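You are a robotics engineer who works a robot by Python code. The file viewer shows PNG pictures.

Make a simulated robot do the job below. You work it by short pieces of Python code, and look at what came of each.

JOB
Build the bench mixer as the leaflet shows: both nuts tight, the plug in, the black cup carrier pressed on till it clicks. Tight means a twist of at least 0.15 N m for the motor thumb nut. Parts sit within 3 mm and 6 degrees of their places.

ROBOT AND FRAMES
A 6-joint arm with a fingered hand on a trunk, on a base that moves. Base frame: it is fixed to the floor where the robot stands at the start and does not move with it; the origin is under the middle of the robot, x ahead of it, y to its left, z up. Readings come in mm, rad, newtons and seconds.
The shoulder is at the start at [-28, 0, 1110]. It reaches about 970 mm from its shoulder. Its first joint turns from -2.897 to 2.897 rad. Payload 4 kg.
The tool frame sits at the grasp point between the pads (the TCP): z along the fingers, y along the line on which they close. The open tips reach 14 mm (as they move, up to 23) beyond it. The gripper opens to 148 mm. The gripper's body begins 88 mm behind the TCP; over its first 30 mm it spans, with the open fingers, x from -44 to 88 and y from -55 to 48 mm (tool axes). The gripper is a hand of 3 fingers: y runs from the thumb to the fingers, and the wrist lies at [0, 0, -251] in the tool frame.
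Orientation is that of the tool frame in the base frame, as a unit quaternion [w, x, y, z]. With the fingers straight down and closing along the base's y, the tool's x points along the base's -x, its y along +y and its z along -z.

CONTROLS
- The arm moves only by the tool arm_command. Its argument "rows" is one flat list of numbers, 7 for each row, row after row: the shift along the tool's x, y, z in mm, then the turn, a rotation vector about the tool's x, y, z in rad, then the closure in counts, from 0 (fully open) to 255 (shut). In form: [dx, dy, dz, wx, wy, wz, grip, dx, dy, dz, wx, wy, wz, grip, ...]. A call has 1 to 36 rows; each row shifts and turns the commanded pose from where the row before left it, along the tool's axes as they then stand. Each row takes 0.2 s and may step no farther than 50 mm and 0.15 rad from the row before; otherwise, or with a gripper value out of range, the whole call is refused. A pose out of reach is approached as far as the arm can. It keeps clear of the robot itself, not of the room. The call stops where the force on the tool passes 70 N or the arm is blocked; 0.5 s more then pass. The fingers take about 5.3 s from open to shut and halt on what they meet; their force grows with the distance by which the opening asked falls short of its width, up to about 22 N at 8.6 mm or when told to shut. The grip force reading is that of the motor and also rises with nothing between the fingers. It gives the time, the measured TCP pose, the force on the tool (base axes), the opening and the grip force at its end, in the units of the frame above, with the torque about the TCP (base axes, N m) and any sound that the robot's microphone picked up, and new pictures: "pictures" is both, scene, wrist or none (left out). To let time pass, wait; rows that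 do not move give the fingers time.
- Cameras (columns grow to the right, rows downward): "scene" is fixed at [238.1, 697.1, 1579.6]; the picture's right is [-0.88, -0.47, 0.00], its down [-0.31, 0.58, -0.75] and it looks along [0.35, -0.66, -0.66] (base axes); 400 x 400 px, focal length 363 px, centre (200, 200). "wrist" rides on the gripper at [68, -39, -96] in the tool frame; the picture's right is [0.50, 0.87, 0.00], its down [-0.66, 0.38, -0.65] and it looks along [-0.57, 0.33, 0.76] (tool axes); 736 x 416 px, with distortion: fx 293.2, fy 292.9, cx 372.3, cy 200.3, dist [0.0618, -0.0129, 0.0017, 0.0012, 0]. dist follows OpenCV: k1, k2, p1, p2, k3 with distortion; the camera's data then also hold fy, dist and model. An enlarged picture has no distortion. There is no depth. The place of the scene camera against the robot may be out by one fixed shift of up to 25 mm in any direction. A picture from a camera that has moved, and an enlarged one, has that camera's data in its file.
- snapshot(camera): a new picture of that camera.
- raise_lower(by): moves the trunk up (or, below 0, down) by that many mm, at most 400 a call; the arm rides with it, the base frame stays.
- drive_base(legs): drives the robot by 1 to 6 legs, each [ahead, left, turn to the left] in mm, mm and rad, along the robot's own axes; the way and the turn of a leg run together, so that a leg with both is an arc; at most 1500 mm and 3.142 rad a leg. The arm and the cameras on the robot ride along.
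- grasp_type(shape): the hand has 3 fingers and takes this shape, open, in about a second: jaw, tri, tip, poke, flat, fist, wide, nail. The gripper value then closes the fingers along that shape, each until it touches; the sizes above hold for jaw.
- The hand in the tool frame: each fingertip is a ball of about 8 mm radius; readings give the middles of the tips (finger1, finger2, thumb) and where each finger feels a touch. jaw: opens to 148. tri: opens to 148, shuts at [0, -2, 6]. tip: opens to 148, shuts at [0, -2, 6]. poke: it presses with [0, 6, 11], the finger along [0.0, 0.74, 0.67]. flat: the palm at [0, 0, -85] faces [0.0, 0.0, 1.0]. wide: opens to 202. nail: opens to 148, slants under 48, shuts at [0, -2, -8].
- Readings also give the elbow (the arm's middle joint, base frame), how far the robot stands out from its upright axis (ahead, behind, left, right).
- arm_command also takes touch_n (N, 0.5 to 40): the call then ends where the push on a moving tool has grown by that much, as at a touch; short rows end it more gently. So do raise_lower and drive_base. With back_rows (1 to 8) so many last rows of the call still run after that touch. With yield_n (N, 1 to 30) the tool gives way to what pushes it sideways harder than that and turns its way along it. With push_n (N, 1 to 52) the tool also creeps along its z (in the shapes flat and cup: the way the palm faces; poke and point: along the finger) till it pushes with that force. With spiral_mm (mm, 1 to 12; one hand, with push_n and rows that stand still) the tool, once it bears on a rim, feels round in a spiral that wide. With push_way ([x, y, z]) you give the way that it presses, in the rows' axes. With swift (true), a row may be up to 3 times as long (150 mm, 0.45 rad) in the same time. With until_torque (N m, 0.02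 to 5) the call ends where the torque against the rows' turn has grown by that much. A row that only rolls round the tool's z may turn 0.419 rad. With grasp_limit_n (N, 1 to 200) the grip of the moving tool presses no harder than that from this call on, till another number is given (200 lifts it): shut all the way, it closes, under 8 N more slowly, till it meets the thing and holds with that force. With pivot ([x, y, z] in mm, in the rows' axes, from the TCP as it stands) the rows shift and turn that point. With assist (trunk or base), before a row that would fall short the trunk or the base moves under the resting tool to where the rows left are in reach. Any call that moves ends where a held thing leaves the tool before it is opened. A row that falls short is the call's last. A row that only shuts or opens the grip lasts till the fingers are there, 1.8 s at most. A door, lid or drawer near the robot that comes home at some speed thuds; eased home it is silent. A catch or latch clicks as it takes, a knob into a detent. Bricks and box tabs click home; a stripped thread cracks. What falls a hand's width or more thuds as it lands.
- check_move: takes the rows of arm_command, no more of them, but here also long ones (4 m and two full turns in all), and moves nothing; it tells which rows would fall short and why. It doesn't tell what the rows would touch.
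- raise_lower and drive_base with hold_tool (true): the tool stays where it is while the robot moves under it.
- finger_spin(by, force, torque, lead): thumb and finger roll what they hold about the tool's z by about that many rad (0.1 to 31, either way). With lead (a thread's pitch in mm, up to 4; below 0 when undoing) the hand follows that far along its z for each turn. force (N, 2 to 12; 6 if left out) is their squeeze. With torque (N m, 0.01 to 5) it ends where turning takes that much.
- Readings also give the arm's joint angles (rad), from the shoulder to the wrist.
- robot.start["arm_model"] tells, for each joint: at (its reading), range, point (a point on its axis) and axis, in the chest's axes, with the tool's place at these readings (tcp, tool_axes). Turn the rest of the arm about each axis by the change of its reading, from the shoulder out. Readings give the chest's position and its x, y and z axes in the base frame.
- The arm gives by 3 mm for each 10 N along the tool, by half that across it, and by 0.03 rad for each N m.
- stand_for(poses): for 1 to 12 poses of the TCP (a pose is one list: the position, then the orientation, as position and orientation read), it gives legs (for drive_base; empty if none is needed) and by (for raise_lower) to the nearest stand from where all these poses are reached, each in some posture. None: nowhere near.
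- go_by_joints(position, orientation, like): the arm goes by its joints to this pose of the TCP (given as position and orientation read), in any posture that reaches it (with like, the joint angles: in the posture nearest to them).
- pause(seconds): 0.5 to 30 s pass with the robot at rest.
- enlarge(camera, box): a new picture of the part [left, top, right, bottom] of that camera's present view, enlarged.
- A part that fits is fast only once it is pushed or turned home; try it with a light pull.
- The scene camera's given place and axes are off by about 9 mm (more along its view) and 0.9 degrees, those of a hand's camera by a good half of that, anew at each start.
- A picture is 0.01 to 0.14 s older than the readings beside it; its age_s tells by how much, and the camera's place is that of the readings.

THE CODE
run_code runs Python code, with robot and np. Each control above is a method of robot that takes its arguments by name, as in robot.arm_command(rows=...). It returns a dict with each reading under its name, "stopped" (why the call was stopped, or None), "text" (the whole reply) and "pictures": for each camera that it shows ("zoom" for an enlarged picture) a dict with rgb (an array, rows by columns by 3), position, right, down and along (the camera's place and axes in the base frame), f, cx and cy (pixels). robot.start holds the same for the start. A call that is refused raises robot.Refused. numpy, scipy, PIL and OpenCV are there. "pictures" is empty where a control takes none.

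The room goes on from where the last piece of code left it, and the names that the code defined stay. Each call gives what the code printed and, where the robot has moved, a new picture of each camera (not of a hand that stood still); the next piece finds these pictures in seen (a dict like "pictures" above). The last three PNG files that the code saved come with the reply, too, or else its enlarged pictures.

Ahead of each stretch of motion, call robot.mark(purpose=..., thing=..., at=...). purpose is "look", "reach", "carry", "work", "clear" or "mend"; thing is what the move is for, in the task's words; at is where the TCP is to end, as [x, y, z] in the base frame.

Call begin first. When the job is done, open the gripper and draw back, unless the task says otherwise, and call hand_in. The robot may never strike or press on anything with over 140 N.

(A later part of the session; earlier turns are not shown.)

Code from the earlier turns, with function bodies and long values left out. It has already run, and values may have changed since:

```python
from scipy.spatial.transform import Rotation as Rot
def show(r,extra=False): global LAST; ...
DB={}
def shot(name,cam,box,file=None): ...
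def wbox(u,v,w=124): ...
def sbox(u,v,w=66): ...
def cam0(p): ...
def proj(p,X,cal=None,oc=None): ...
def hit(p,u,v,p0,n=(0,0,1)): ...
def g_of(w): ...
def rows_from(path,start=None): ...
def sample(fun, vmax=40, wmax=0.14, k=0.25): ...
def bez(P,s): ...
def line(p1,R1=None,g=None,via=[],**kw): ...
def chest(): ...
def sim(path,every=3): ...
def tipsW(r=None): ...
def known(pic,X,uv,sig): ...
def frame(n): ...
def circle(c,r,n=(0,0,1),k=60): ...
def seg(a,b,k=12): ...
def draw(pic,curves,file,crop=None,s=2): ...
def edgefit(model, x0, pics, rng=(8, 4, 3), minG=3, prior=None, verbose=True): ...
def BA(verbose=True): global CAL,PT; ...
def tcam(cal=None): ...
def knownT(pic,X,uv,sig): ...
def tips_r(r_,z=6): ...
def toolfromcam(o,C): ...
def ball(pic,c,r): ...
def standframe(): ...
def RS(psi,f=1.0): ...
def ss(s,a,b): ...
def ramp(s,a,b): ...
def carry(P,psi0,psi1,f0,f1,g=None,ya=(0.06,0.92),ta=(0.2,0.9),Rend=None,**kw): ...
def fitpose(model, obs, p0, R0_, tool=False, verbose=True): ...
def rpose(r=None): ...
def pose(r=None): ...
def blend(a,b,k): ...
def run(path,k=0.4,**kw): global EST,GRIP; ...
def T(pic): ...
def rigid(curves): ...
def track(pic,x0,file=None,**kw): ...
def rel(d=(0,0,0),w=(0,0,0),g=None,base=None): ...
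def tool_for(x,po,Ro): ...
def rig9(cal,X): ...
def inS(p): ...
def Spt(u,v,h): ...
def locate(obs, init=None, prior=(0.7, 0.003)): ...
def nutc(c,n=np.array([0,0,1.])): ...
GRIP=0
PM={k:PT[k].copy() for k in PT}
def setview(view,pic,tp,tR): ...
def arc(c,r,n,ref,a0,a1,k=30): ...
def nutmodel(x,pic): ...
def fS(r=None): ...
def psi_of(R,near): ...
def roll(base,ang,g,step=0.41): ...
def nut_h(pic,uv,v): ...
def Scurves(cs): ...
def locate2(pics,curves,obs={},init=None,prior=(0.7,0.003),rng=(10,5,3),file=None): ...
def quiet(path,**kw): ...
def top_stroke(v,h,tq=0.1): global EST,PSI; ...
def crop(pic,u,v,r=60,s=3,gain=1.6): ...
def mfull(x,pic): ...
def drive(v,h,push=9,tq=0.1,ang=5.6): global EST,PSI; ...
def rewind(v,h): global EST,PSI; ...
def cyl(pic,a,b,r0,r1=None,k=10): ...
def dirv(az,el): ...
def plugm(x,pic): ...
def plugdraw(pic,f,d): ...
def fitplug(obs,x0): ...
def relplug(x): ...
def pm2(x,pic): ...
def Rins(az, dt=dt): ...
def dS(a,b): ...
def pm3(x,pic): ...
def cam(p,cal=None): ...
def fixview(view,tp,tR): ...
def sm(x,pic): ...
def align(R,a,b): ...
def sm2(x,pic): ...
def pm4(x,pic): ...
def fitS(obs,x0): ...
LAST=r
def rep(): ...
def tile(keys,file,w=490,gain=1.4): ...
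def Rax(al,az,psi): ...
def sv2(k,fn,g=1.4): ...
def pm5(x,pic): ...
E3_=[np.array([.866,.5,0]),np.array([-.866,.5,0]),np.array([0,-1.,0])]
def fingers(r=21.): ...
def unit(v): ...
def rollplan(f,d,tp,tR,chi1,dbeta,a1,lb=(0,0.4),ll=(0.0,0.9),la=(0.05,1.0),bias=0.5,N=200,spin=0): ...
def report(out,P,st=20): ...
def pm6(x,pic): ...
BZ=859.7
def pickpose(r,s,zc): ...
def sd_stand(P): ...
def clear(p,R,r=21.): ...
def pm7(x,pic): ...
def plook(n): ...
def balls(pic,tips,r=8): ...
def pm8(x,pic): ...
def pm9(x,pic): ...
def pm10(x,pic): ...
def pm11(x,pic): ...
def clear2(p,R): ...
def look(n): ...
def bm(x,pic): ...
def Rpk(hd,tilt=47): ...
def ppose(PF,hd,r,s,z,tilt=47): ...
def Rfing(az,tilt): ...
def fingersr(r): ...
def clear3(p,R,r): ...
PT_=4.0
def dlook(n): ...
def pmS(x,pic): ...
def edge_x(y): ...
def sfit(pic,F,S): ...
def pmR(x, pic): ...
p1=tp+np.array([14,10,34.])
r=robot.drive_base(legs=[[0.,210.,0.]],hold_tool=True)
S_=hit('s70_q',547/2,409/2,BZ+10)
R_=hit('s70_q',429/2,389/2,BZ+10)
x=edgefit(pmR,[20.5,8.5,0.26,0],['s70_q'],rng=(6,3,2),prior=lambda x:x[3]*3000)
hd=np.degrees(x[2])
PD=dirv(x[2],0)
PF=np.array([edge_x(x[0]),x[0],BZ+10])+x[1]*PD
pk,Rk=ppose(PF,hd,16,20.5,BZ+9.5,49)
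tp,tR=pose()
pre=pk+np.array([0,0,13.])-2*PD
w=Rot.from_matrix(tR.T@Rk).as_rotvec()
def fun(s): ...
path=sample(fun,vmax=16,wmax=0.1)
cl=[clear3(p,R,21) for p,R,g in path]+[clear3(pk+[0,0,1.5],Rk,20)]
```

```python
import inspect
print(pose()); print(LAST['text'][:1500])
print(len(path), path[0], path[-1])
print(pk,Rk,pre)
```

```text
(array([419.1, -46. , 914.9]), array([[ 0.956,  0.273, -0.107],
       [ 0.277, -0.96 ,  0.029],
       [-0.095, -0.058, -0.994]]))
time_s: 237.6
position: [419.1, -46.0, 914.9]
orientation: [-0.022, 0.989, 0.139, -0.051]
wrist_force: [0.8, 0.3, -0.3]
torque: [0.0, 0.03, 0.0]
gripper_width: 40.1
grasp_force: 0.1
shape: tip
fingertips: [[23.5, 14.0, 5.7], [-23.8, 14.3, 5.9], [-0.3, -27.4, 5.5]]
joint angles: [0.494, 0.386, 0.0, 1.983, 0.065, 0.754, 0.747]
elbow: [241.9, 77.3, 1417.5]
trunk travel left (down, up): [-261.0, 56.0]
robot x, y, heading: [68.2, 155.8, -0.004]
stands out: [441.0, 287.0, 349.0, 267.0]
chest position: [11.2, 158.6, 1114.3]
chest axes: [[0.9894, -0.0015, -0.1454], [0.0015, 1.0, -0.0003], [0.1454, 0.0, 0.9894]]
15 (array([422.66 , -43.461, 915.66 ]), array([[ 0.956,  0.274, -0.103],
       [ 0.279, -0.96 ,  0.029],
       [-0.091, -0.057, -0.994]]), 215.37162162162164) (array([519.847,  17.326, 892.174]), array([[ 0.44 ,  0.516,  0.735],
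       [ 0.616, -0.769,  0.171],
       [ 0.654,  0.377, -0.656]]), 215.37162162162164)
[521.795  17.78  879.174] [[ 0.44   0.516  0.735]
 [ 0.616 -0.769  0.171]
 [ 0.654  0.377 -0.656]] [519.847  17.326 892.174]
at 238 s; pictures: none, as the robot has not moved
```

```python
robot.mark(purpose='reach',thing='plug',at=[float(v) for v in pk])
run(path)
shot('w71_z','wrist',wbox(375,170,240));shot('s71_z','scene',sbox(230,212,36));shot('w71_all','wrist',[0,0,736,416],'c.png');fixview('w71',*pose())
sv2('w71_z','a.png');sv2('s71_z','b.png')
print({k:tuple((proj('w71_all',PM[k])*2).round(0).tolist()) for k in PM})
```

```text
time_s: 241.0
position: [517.2, 17.9, 891.9]
orientation: [0.062, 0.847, 0.334, 0.41]
wrist_force: [0.4, 0.2, -0.8]
torque: [0.0, 0.0, -0.03]
gripper_width: 23.2
grasp_force: 0.1
fingertips: [[17.2, 10.0, 6.3], [-17.2, 10.4, 5.2], [0.7, -19.6, 6.1]]
joint angles: [0.55, 0.503, 0.0, 2.349, 2.217, 0.803, -1.859]
joints allow a turn about the tool's z of: [4.887, -1.047]
stopped: None
err [-2.6  0.6 -0.3] [-1.6  0.1 -2.2]
{'9eA1': (1396.0, -753.0), '9eA2': (1137.0, -615.0), '9eB1': (1299.0, 360.0), '9eB2': (1176.0, 412.0), '9holeA': (1265.0, -517.0), '9holeB': (1239.0, 343.0), '9shaft': (1584.0, 21.0), 'boltL': (633.0, -305.0), 'boltR': (875.0, 388.0), 'bush': (1215.0, 310.0), 'cboltL': (-724.0, -6827.0), 'cboltR': (456.0, -1858.0), 'cupc': (-103.0, -10607.0), 'eA1': (1160.0, 406.0), 'eA2': (1172.0, 396.0), 'eB1': (1174.0, 210.0), 'eB2': (1187.0, 207.0), 'holeA': (1168.0, 387.0), 'holeB': (1180.0, 225.0), 'nut1': (914.0, 925.0), 'nut2': (3145.0, 3552.0), 'plateBL': (827.0, -357.0), 'plateBR': (996.0, 385.0), 'plateTL': (1221.0, -568.0), 'plateTR': (1223.0, 285.0), 'plugrear': (743.0, 784.0), 'plugtip': (677.0, 691.0), 'shaft': (1243.0, 311.0), 'sock':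 (1227.0, 294.0), 'studLb': (1036.0, -320.0), 'studLtip': (1116.0, -402.0), 'studRb': (1100.0, 282.0), 'studRtip': (1159.0, 307.0), 'pF': (566.0, 177.0), 'pS': (491.0, 346.0), 'sockS': (827.0, 181.0), 'shaftS': (1246.0, 23.0), 'baseR': (769.0, 444.0), 'baseL': (465.0, -182.0)}
at 241 s; pictures: scene, wrist, c.png, a.png, b.png
```

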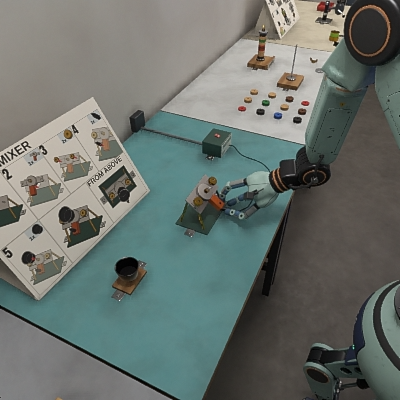

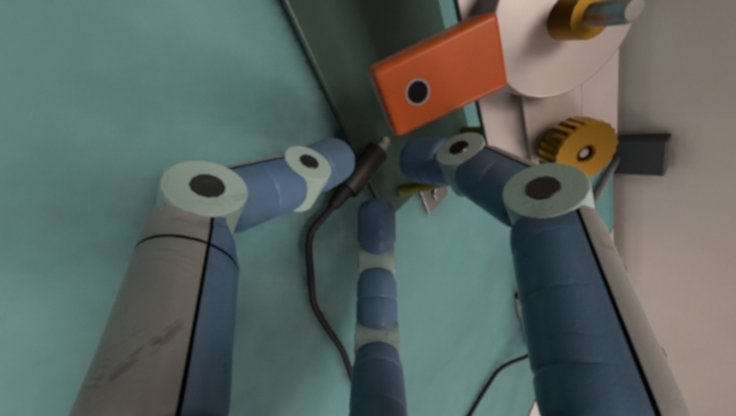

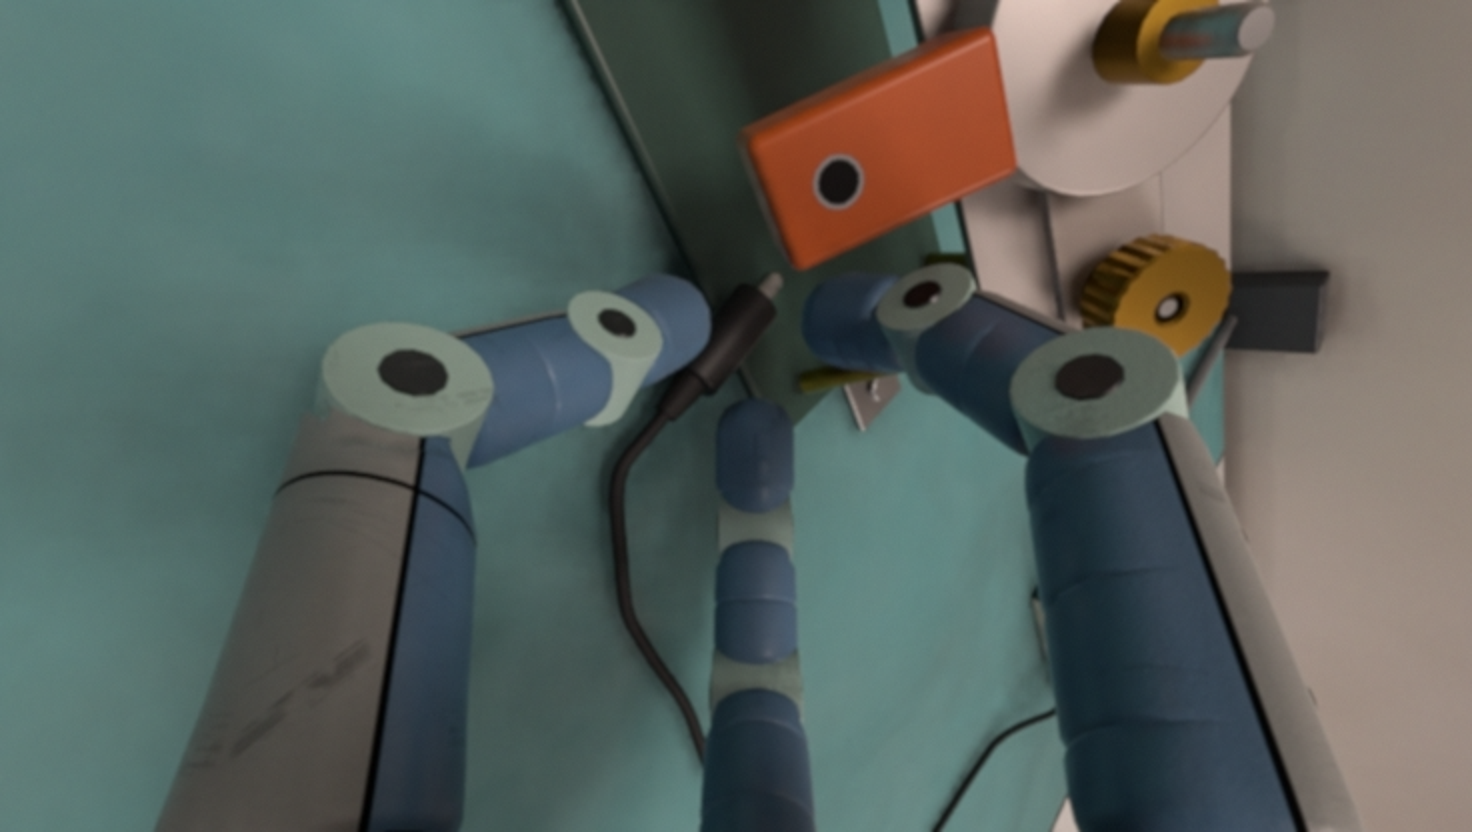

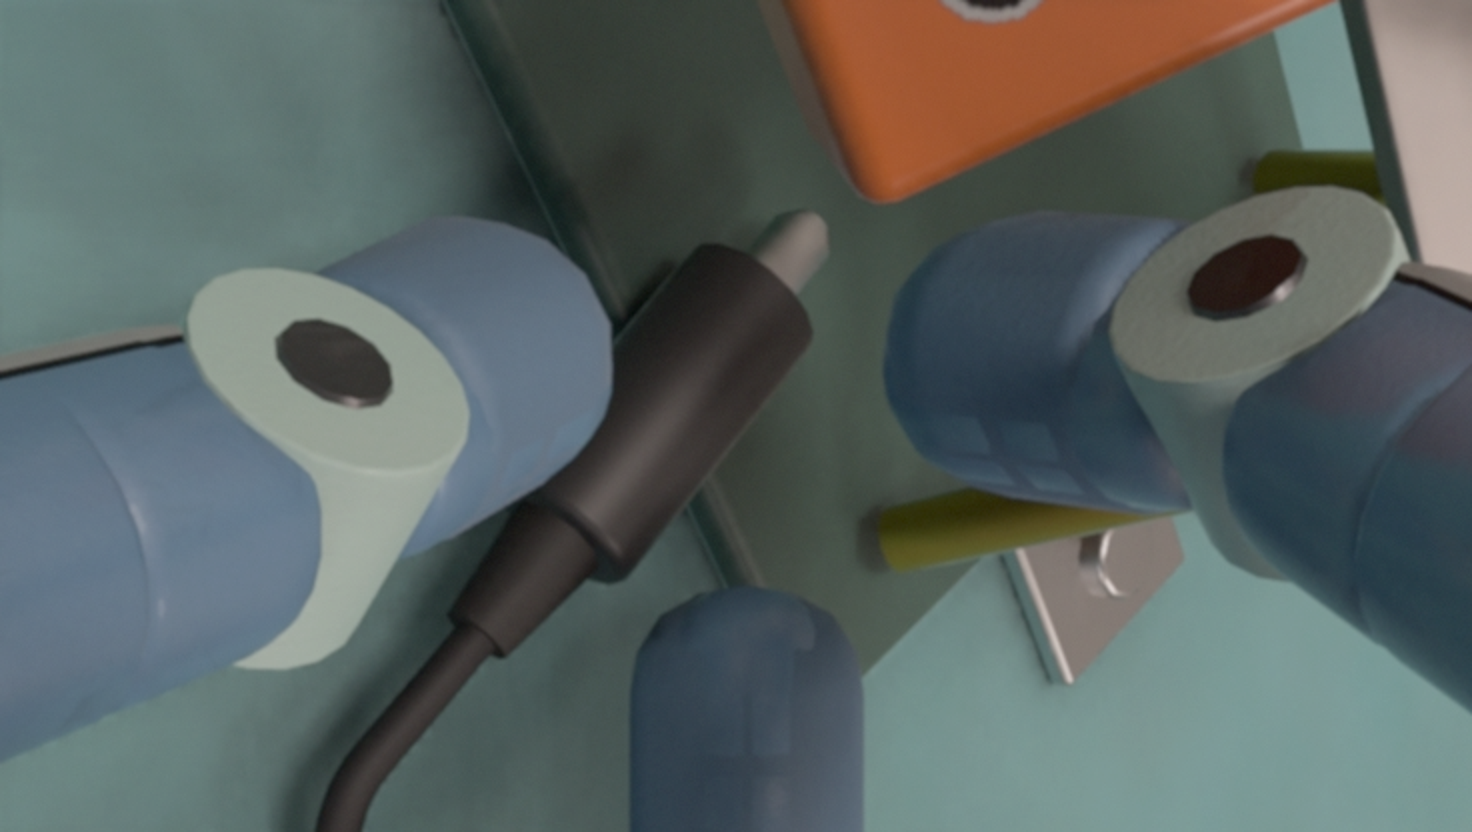

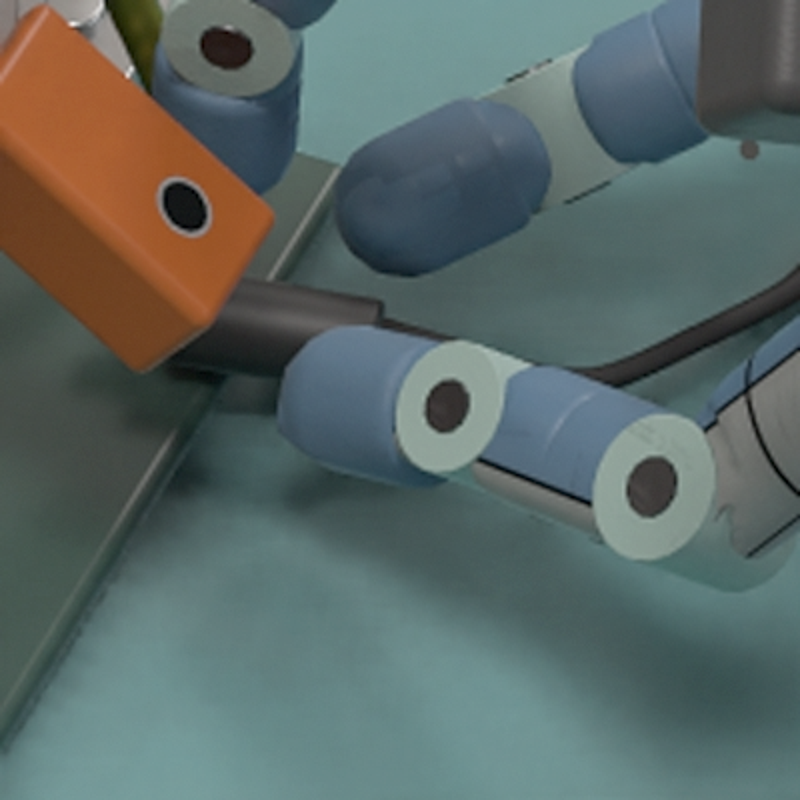

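```python
tp,tR=locate({'w71_all':{'sockS':(838,181),'shaftS':(1256,27),'studRtip':(1169,306),'boltR':(882,388)}},prior=(2,0.003))
print(tp,rpose()[0],pose()[0])
fixview('w71',tp,tR)
x0=np.r_[PF,np.radians(hd),0]
def pm12(x,pic):
    f=x[:3];d=dirv(x[3],x[4]);ref=cam(DB[pic])[0]-f
    if DB[pic]['cam']=='scene': return [c for c in cyl(pic,f-12*d,f-24*d,6,k=14) if proj(pic,c[0])[1]<proj(pic,f-12*d)[1]]+[c for c in cyl(pic,f-5*d,f-12*d,6,k=8) if proj(pic,c[0])[1]>proj(pic,f-5*d)[1]]
    return cyl(pic,f-1*d,f-10*d,6,k=10)+[c for c in cyl(pic,f-11*d,f-24*d,6,k=12) if proj(pic,c[0])[0]>proj(pic,f-11*d)[0]]+cyl(pic,f+4*d,f+7*d,2.7,k=6)+[arc(f,5.95,d,ref,-80,80,20)]+cyl(pic,f-29*d,f-35.5*d,3.7,2.8,k=8)+[arc(f-26*d,5.8,d,ref,-80,80,20)]
print(PF,PD)
draw('w71_z',plugdraw('w71_z',np.array(PF),PD)+balls('w71_z',LAST['fingertips']),'a.png')
draw('s71_z',plugdraw('s71_z',np.array(PF),PD)+balls('s71_z',LAST['fingertips']),'b.png')
x=edgefit(pm12,x0,['w71_z','s71_z'],prior=lambda x:(x-x0)/np.array([1,1,.2,.05,.02]))
print(x[:3],np.degrees(x[3:]))
draw('w71_z',plugdraw('w71_z',x[:3],dirv(*x[3:])),'c.png')
```

```text
loc [-2.02  1.12 -0.58] [ 0.8  0.5 -0.1] [ 0.5  0.4  0.1 -0.2 -1.   0.4 -0.4 -0.2 -1.   0.6 -0.3  0.3  0.2 -0. ]
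[516.771  18.68  891.482] [517.2  17.9 891.9] [518.788  17.556 892.064]
[541.058  22.272 869.7  ] [0.974 0.227 0.   ]
fit [540.455  23.991 871.253   0.235  -0.005] n 118 med 0.48 inl 0.75
[540.455  23.991 871.253] [13.483 -0.302]
at 241 s; pictures: a.png, b.png, c.png
```

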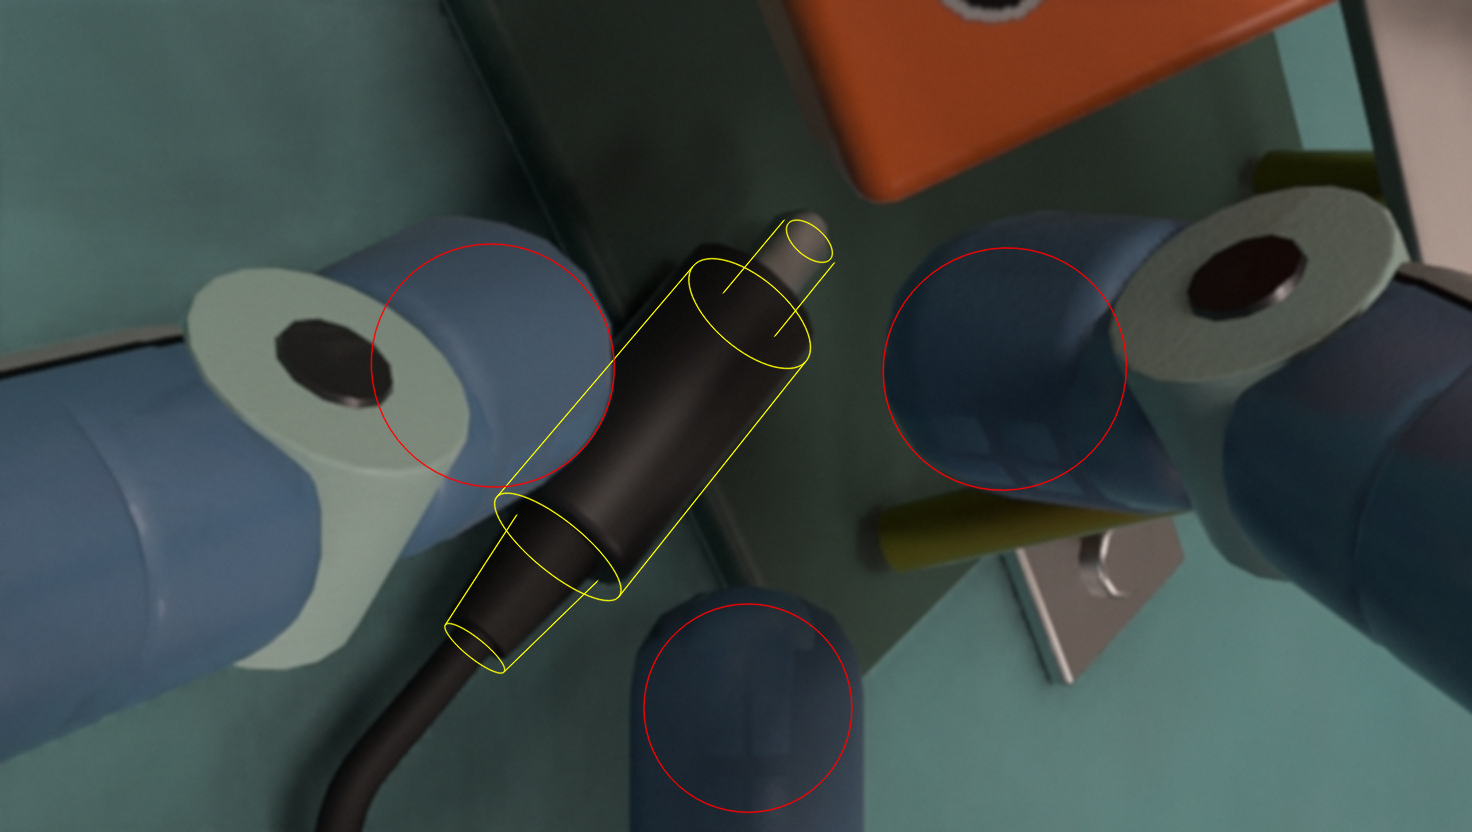

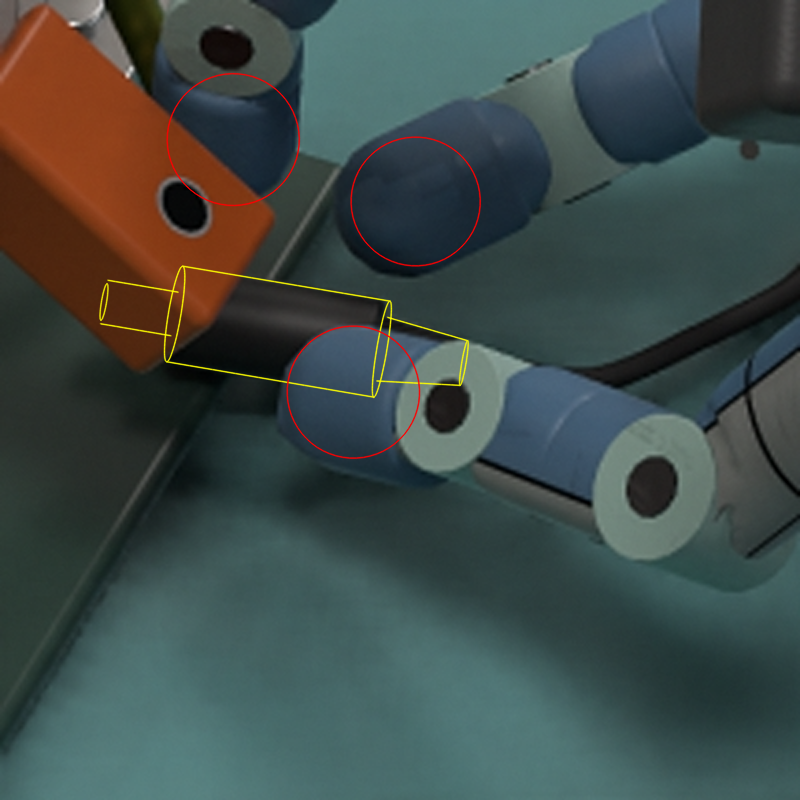

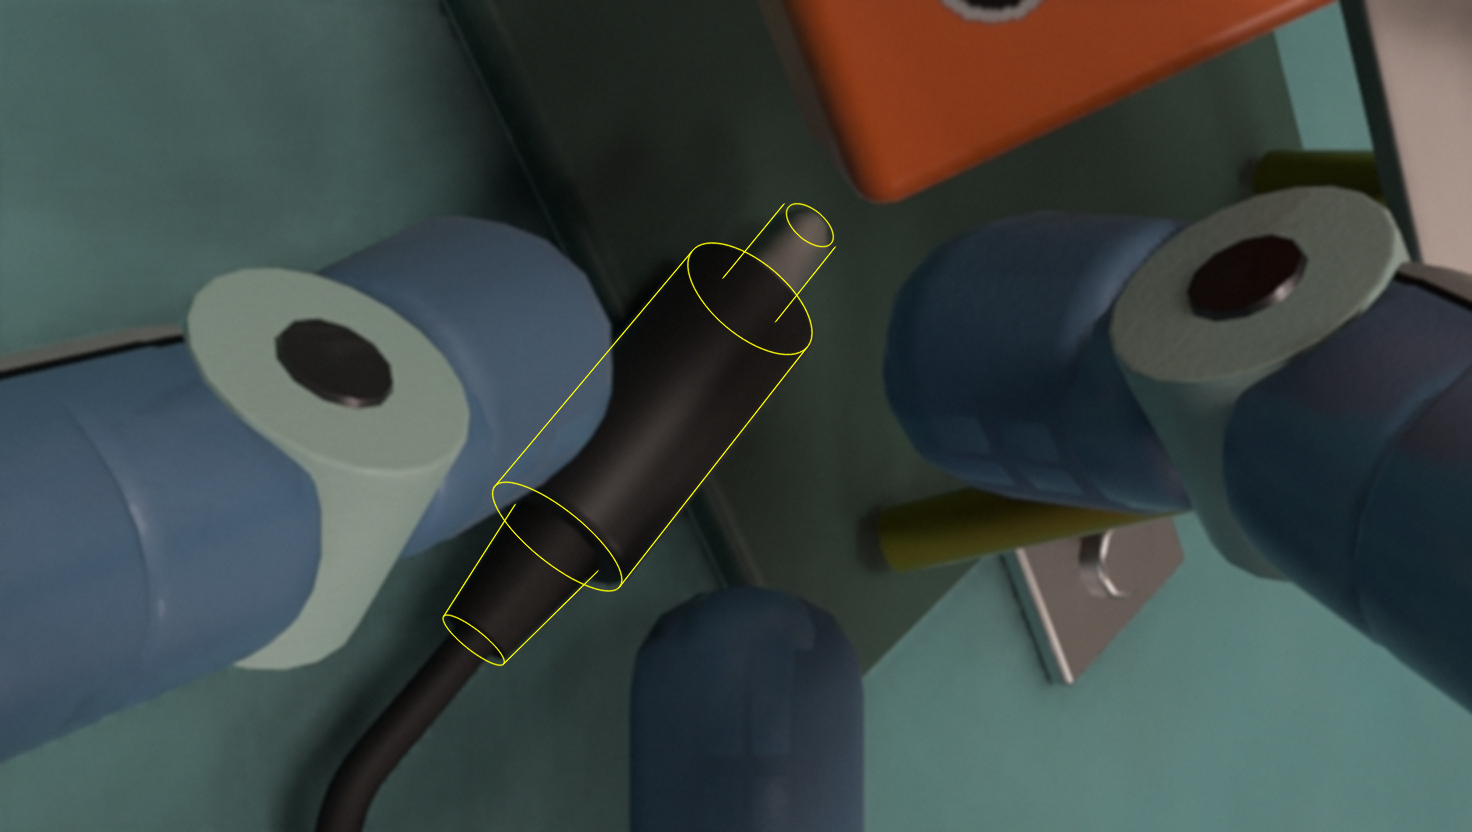

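```python
def pm13(x,pic):
    return pm12(np.r_[x[0],x[1],869.7,x[2],x[3]],pic)
y0=np.r_[542,23.3,np.radians(13.4),0]
y=edgefit(pm13,y0,['w71_z'],rng=(5,3,3),prior=lambda y:y[3]/0.005)
x=np.r_[y[0],y[1],869.7,y[2],y[3]]
print(x[:3],np.degrees(x[3:]))
draw('w71_z',plugdraw('w71_z',x[:3],dirv(*x[3:])),'a.png',crop=(300,120,1000,780))
draw('s71_z',plugdraw('s71_z',x[:3],dirv(*x[3:])),'b.png')
EST=(tp,tR)
for t in LAST['fingertips']:
    q=tp+tR@np.array(t)-x[:3];d=dirv(*x[3:]);print((q@d).round(1),(q@np.cross([0,0,1],d)).round(1),q[2].round(1))
print(E3_)
```

```text
fit [541.914  23.34    0.258   0.032] n 93 med 0.27 inl 0.78
[541.914  23.34  869.7  ] [14.773  1.831]
-6.6 1.3 32.7
-28.1 -15.6 11.0
-26.1 19.3 10.8
[array([0.866, 0.5  , 0.   ]), array([-0.866,  0.5  ,  0.   ]), array([ 0., -1.,  0.])]
at 241 s; pictures: a.png, b.png
```

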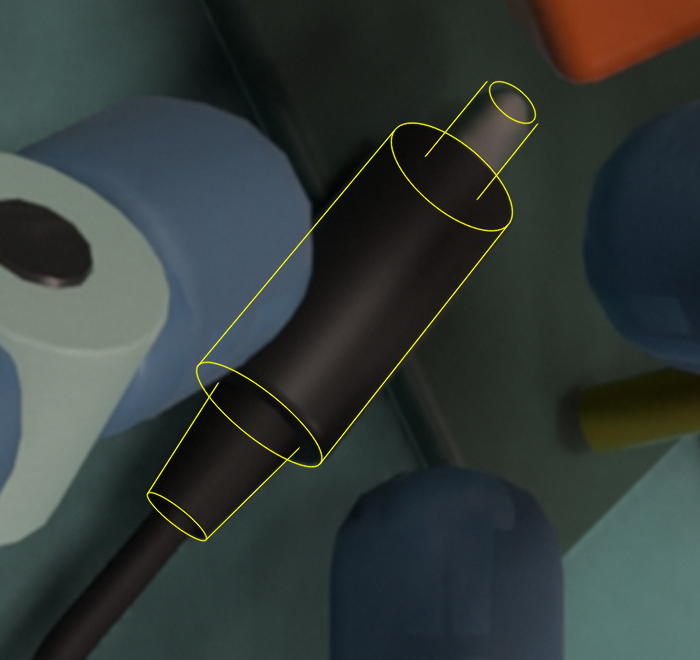

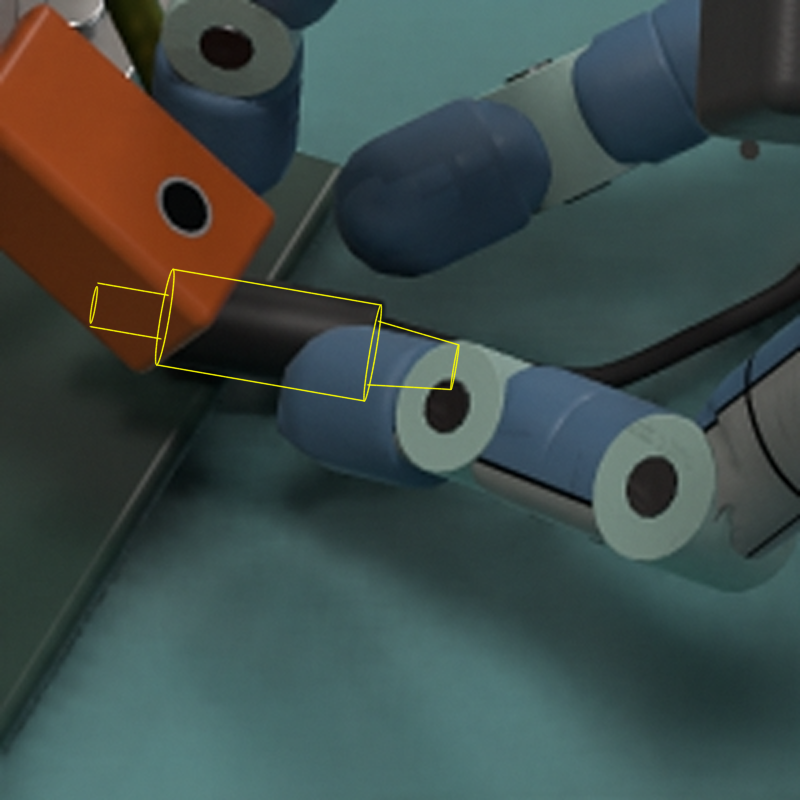

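```python
PF=np.array([541.8,23.2,869.7]);hd=13.8;PD=dirv(np.radians(hd),0)
pk,Rk=ppose(PF,hd,16,20.5,BZ+9.5,49)
p0=pose()[0];tgt=pk+[0,0,0.9]
path=line(tgt,Rk,via=[tgt+[0,0,6]],vmax=3)
print(len(path),tgt)
run(path,touch_n=2.0)
def plook2(n):
    shot(f'w{n}_z','wrist',wbox(375,170,240));shot(f's{n}_z','scene',sbox(230,212,36));shot(f'w{n}_all','wrist',[0,0,736,416],'c.png');fixview(f'w{n}',*pose())
    sv2(f'w{n}_z','a.png');sv2(f's{n}_z','b.png')
    print({k:tuple((proj(f'w{n}_all',PM[k])*2).round(0).tolist()) for k in ['sockS','shaftS','studRtip','boltR']})
plook2(72)
```

```text
6 [522.591  18.482 880.074]
time_s: 242.4
position: [523.2, 17.6, 880.7]
orientation: [0.058, 0.844, 0.34, 0.411]
wrist_force: [1.1, 0.1, -0.6]
torque: [0.03, -0.02, -0.02]
gripper_width: 23.2
grasp_force: 0.0
fingertips: [[17.2, 10.0, 6.3], [-17.2, 10.4, 5.2], [0.7, -19.6, 6.1]]
joint angles: [0.546, 0.541, 0.0, 2.32, 2.208, 0.81, -1.869]
joints allow a turn about the tool's z of: [4.887, -1.047]
stopped: None
err [ 0.6 -0.9  0.6] [ 0.5 -0.6  1.6]
{'sockS': (879.0, 184.0), 'shaftS': (1381.0, 5.0), 'studRtip': (1233.0, 327.0), 'boltR': (899.0, 405.0)}
at 242 s; pictures: scene, wrist, c.png, a.png, b.png
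```

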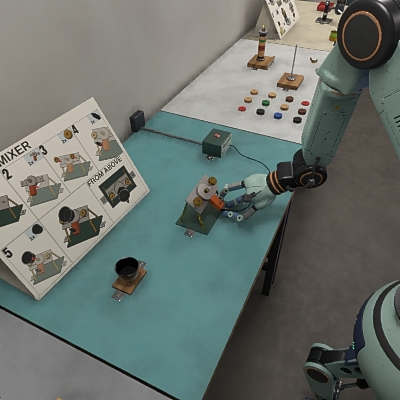

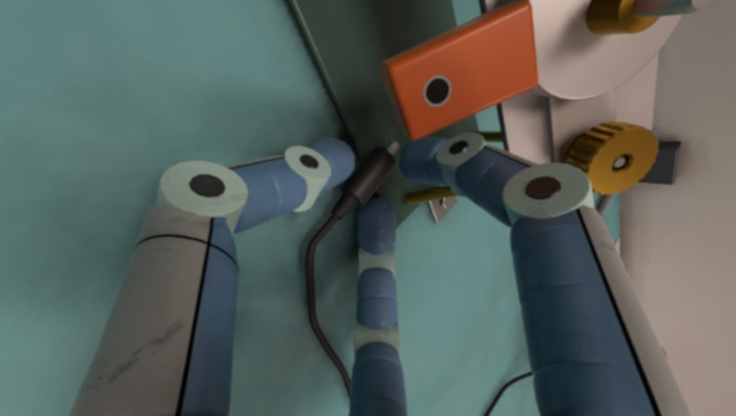

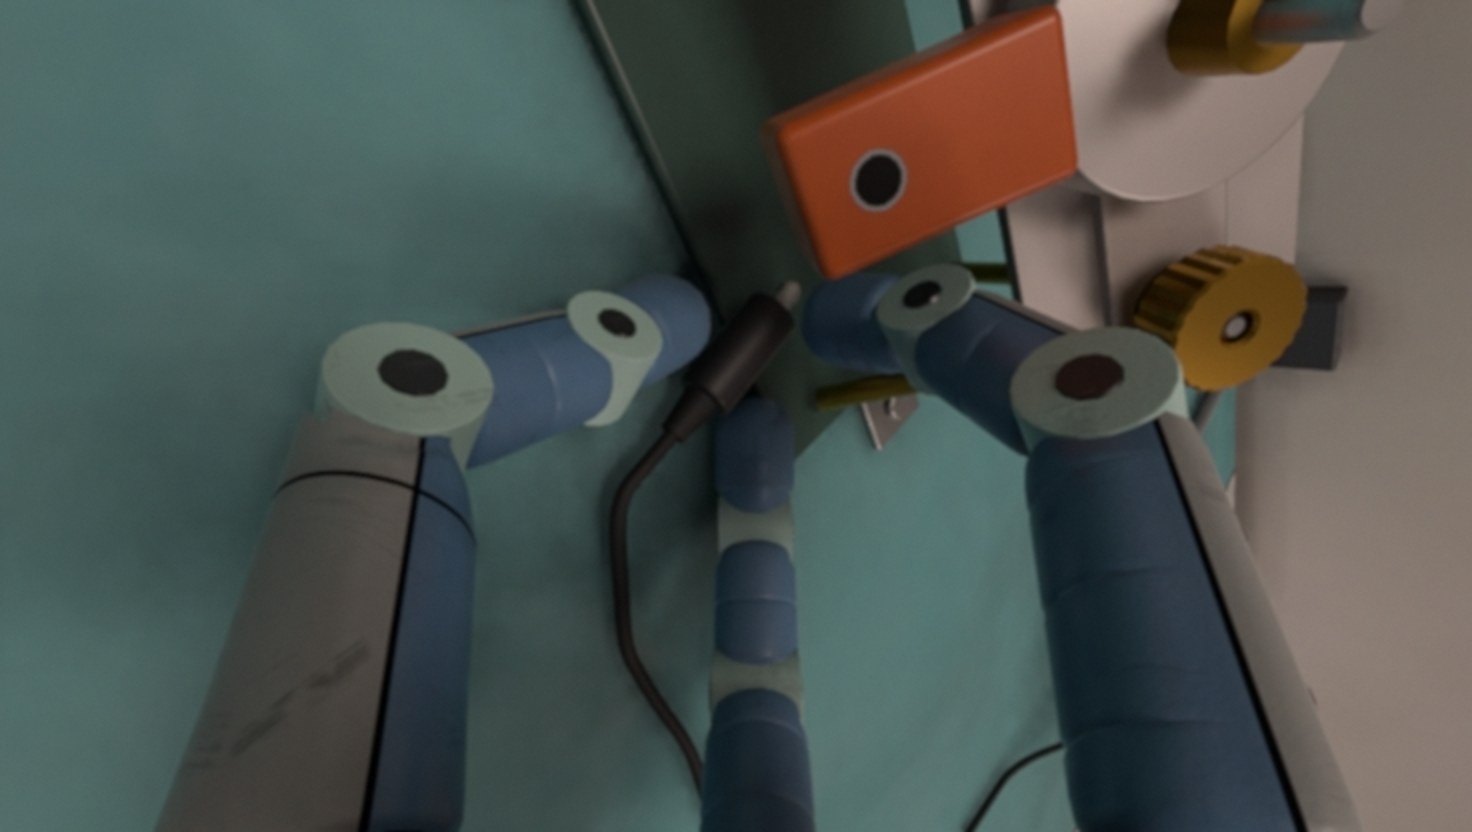

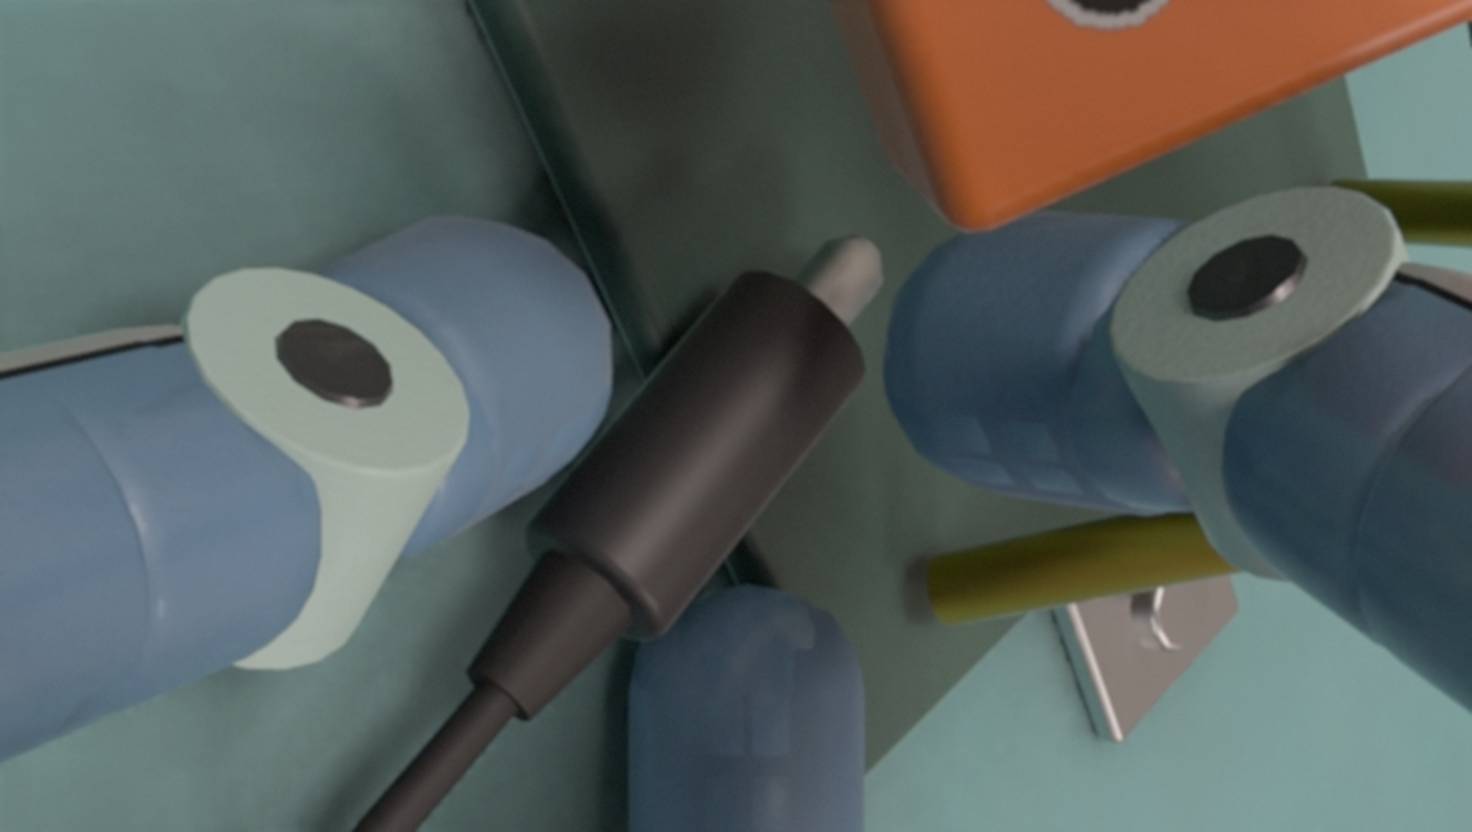

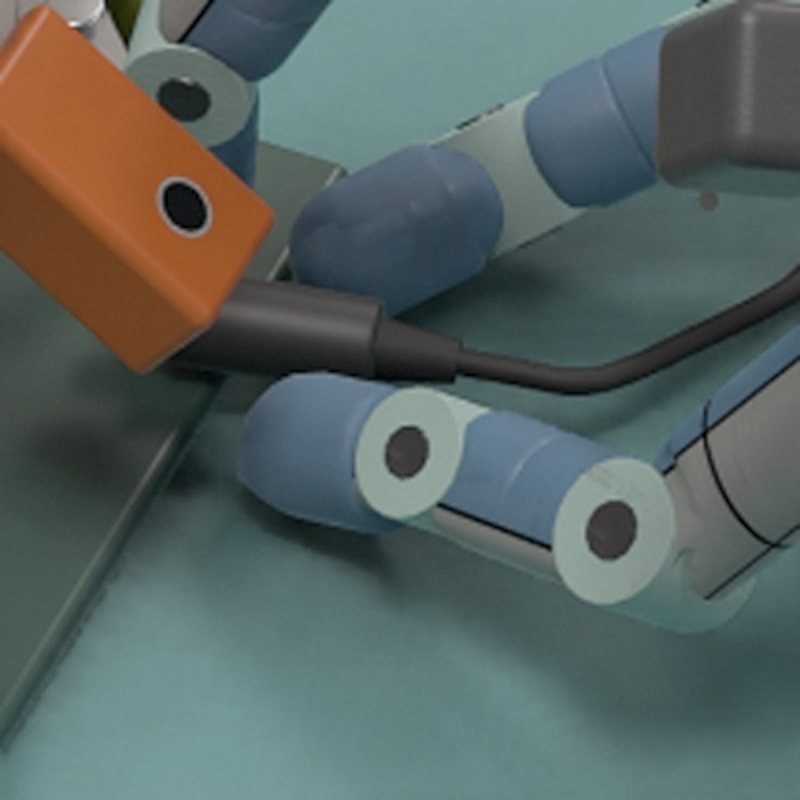

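```python
tp,tR=locate({'w72_all':{'sockS':(878,180),'shaftS':(1382,5),'studRtip':(1236,326),'boltR':(899,405)}},prior=(1,0.003))
fixview('w72',tp,tR);EST=(tp,tR);print(tp)
def pm14(x,pic):
    f=x[:3];d=dirv(x[3],x[4]);ref=cam(DB[pic])[0]-f
    if DB[pic]['cam']=='scene': return cyl(pic,f-12*d,f-24*d,6,k=14)+cyl(pic,f-28*d,f-35*d,3.9,2.9,k=8)+[arc(f-26*d,5.8,d,ref,-70,70,14)]
    return cyl(pic,f-1*d,f-24*d,6,k=20)+cyl(pic,f+4*d,f+7*d,2.7,k=6)+[arc(f,5.95,d,ref,-80,80,20)]+cyl(pic,f-29*d,f-35.5*d,3.7,2.8,k=8)
x=edgefit(pm14,np.r_[PF,np.radians(hd),0],['w72_z','s72_z'],rng=(5,3,3))
print(x[:3],np.degrees(x[3:]))
def tipsrel(x):
    tp,tR=pose();d=dirv(*x[3:5]);lat=unit(np.cross([0,0,1],d));up=np.cross(d,lat)
    for t in list(LAST['fingertips'])+[t for t in LAST.get('touch',[]) if t is not None and not isinstance(t,str)]:
        w=tp+tR@np.array(t);q=w-x[:3];print((q@d).round(1),(q@lat).round(1),(q@up).round(1),w.round(1))
tipsrel(x)
draw('w72_z',plugdraw('w72_z',x[:3],dirv(*x[3:])),'a.png',crop=(300,120,1000,780))
draw('s72_z',plugdraw('s72_z',x[:3],dirv(*x[3:]))+balls('s72_z',LAST['fingertips']),'b.png')
```

```text
loc [-0.21  0.05 -0.05] [0.1 0.2 0.2] [ 0.5  1.   0.1 -0.3 -0.9  0.4  0.1 -0.1 -0.2  0.  -0.   0.   0.1  0.1]
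[522.629  18.179 880.275]
fit [541.14   23.885 870.556   0.221  -0.016] n 133 med 0.52 inl 0.65
[541.14   23.885 870.556] [12.664 -0.927]
-1.8 -1.2 20.6 [539.9  22.4 891.2]
-21.4 -19.2 -1.4 [524.5   0.5 869.5]
-21.1 15.8 -1.6 [517.1  34.7 869.3]
at 242 s; pictures: a.png, b.png
```

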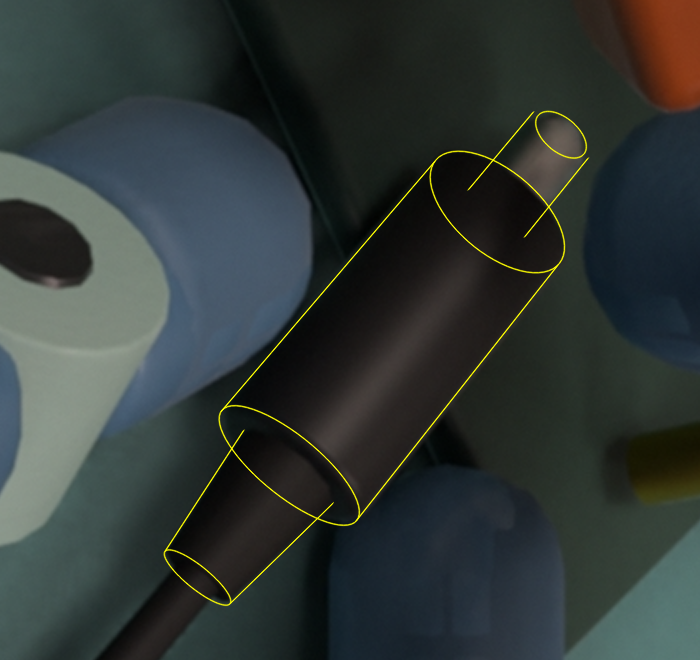

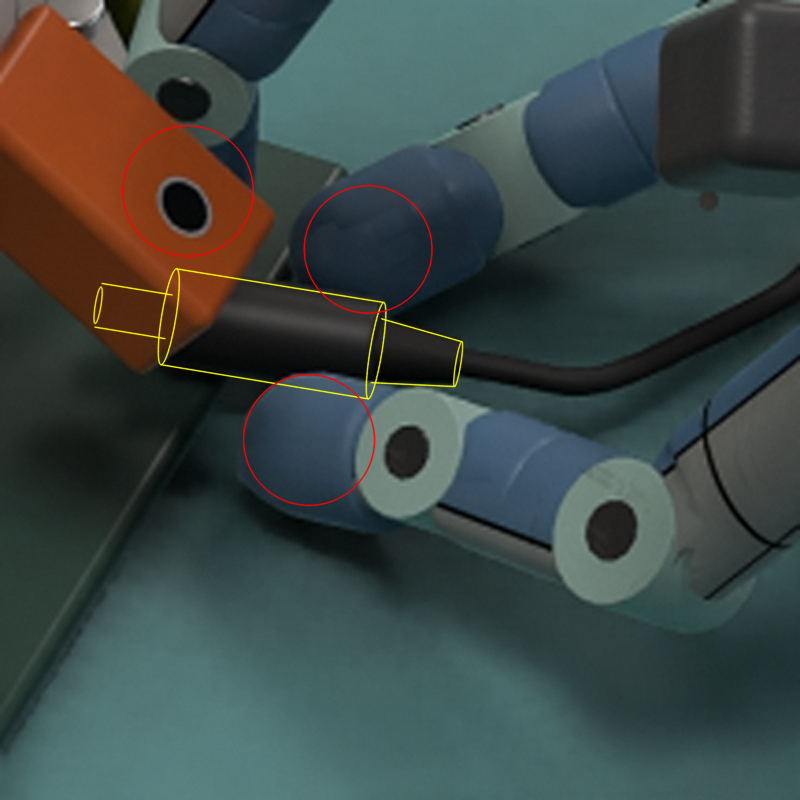

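```python
p0,Ra=pose();lat=np.cross([0,0,1],PD)
path=[(p0+lat*0.8+[0,0,-1.1],Ra,g_of(19.5)),(p0+lat*1.0+[0,0,-2.0],Ra,g_of(15))]+[(p0+lat*1.0+[0,0,-2.0],Ra,g_of(10))]*3
run(path,grasp_limit_n=5)
plook2(73)
```

```text
time_s: 244.3
position: [524.2, 18.3, 879.4]
orientation: [0.058, 0.844, 0.34, 0.411]
wrist_force: [-0.6, -0.2, 1.1]
mean force: [-0.17, -0.26, 0.94]
torque: [0.01, 0.0, -0.03]
gripper_width: 16.1
grasp_force: 3.6
fingertips: [[8.9, 4.9, 2.9], [-11.1, 6.7, 4.2], [-0.5, -15.7, 4.7]]
touch: [[6.9, 3.3, 11.7], [-8.1, 1.8, 3.6], [-3.1, -9.5, 5.2]]
joint angles: [0.545, 0.548, 0.0, 2.32, 2.215, 0.813, -1.876]
joints allow a turn about the tool's z of: [4.887, -1.047]
stopped: None
err [ 1.8 -0.9  1.1] [ 0.2 -0.6  0.8]
{'sockS': (889.0, 189.0), 'shaftS': (1402.0, 7.0), 'studRtip': (1245.0, 332.0), 'boltR': (903.0, 408.0)}
at 244 s; pictures: scene, wrist, c.png, a.png, b.png
```

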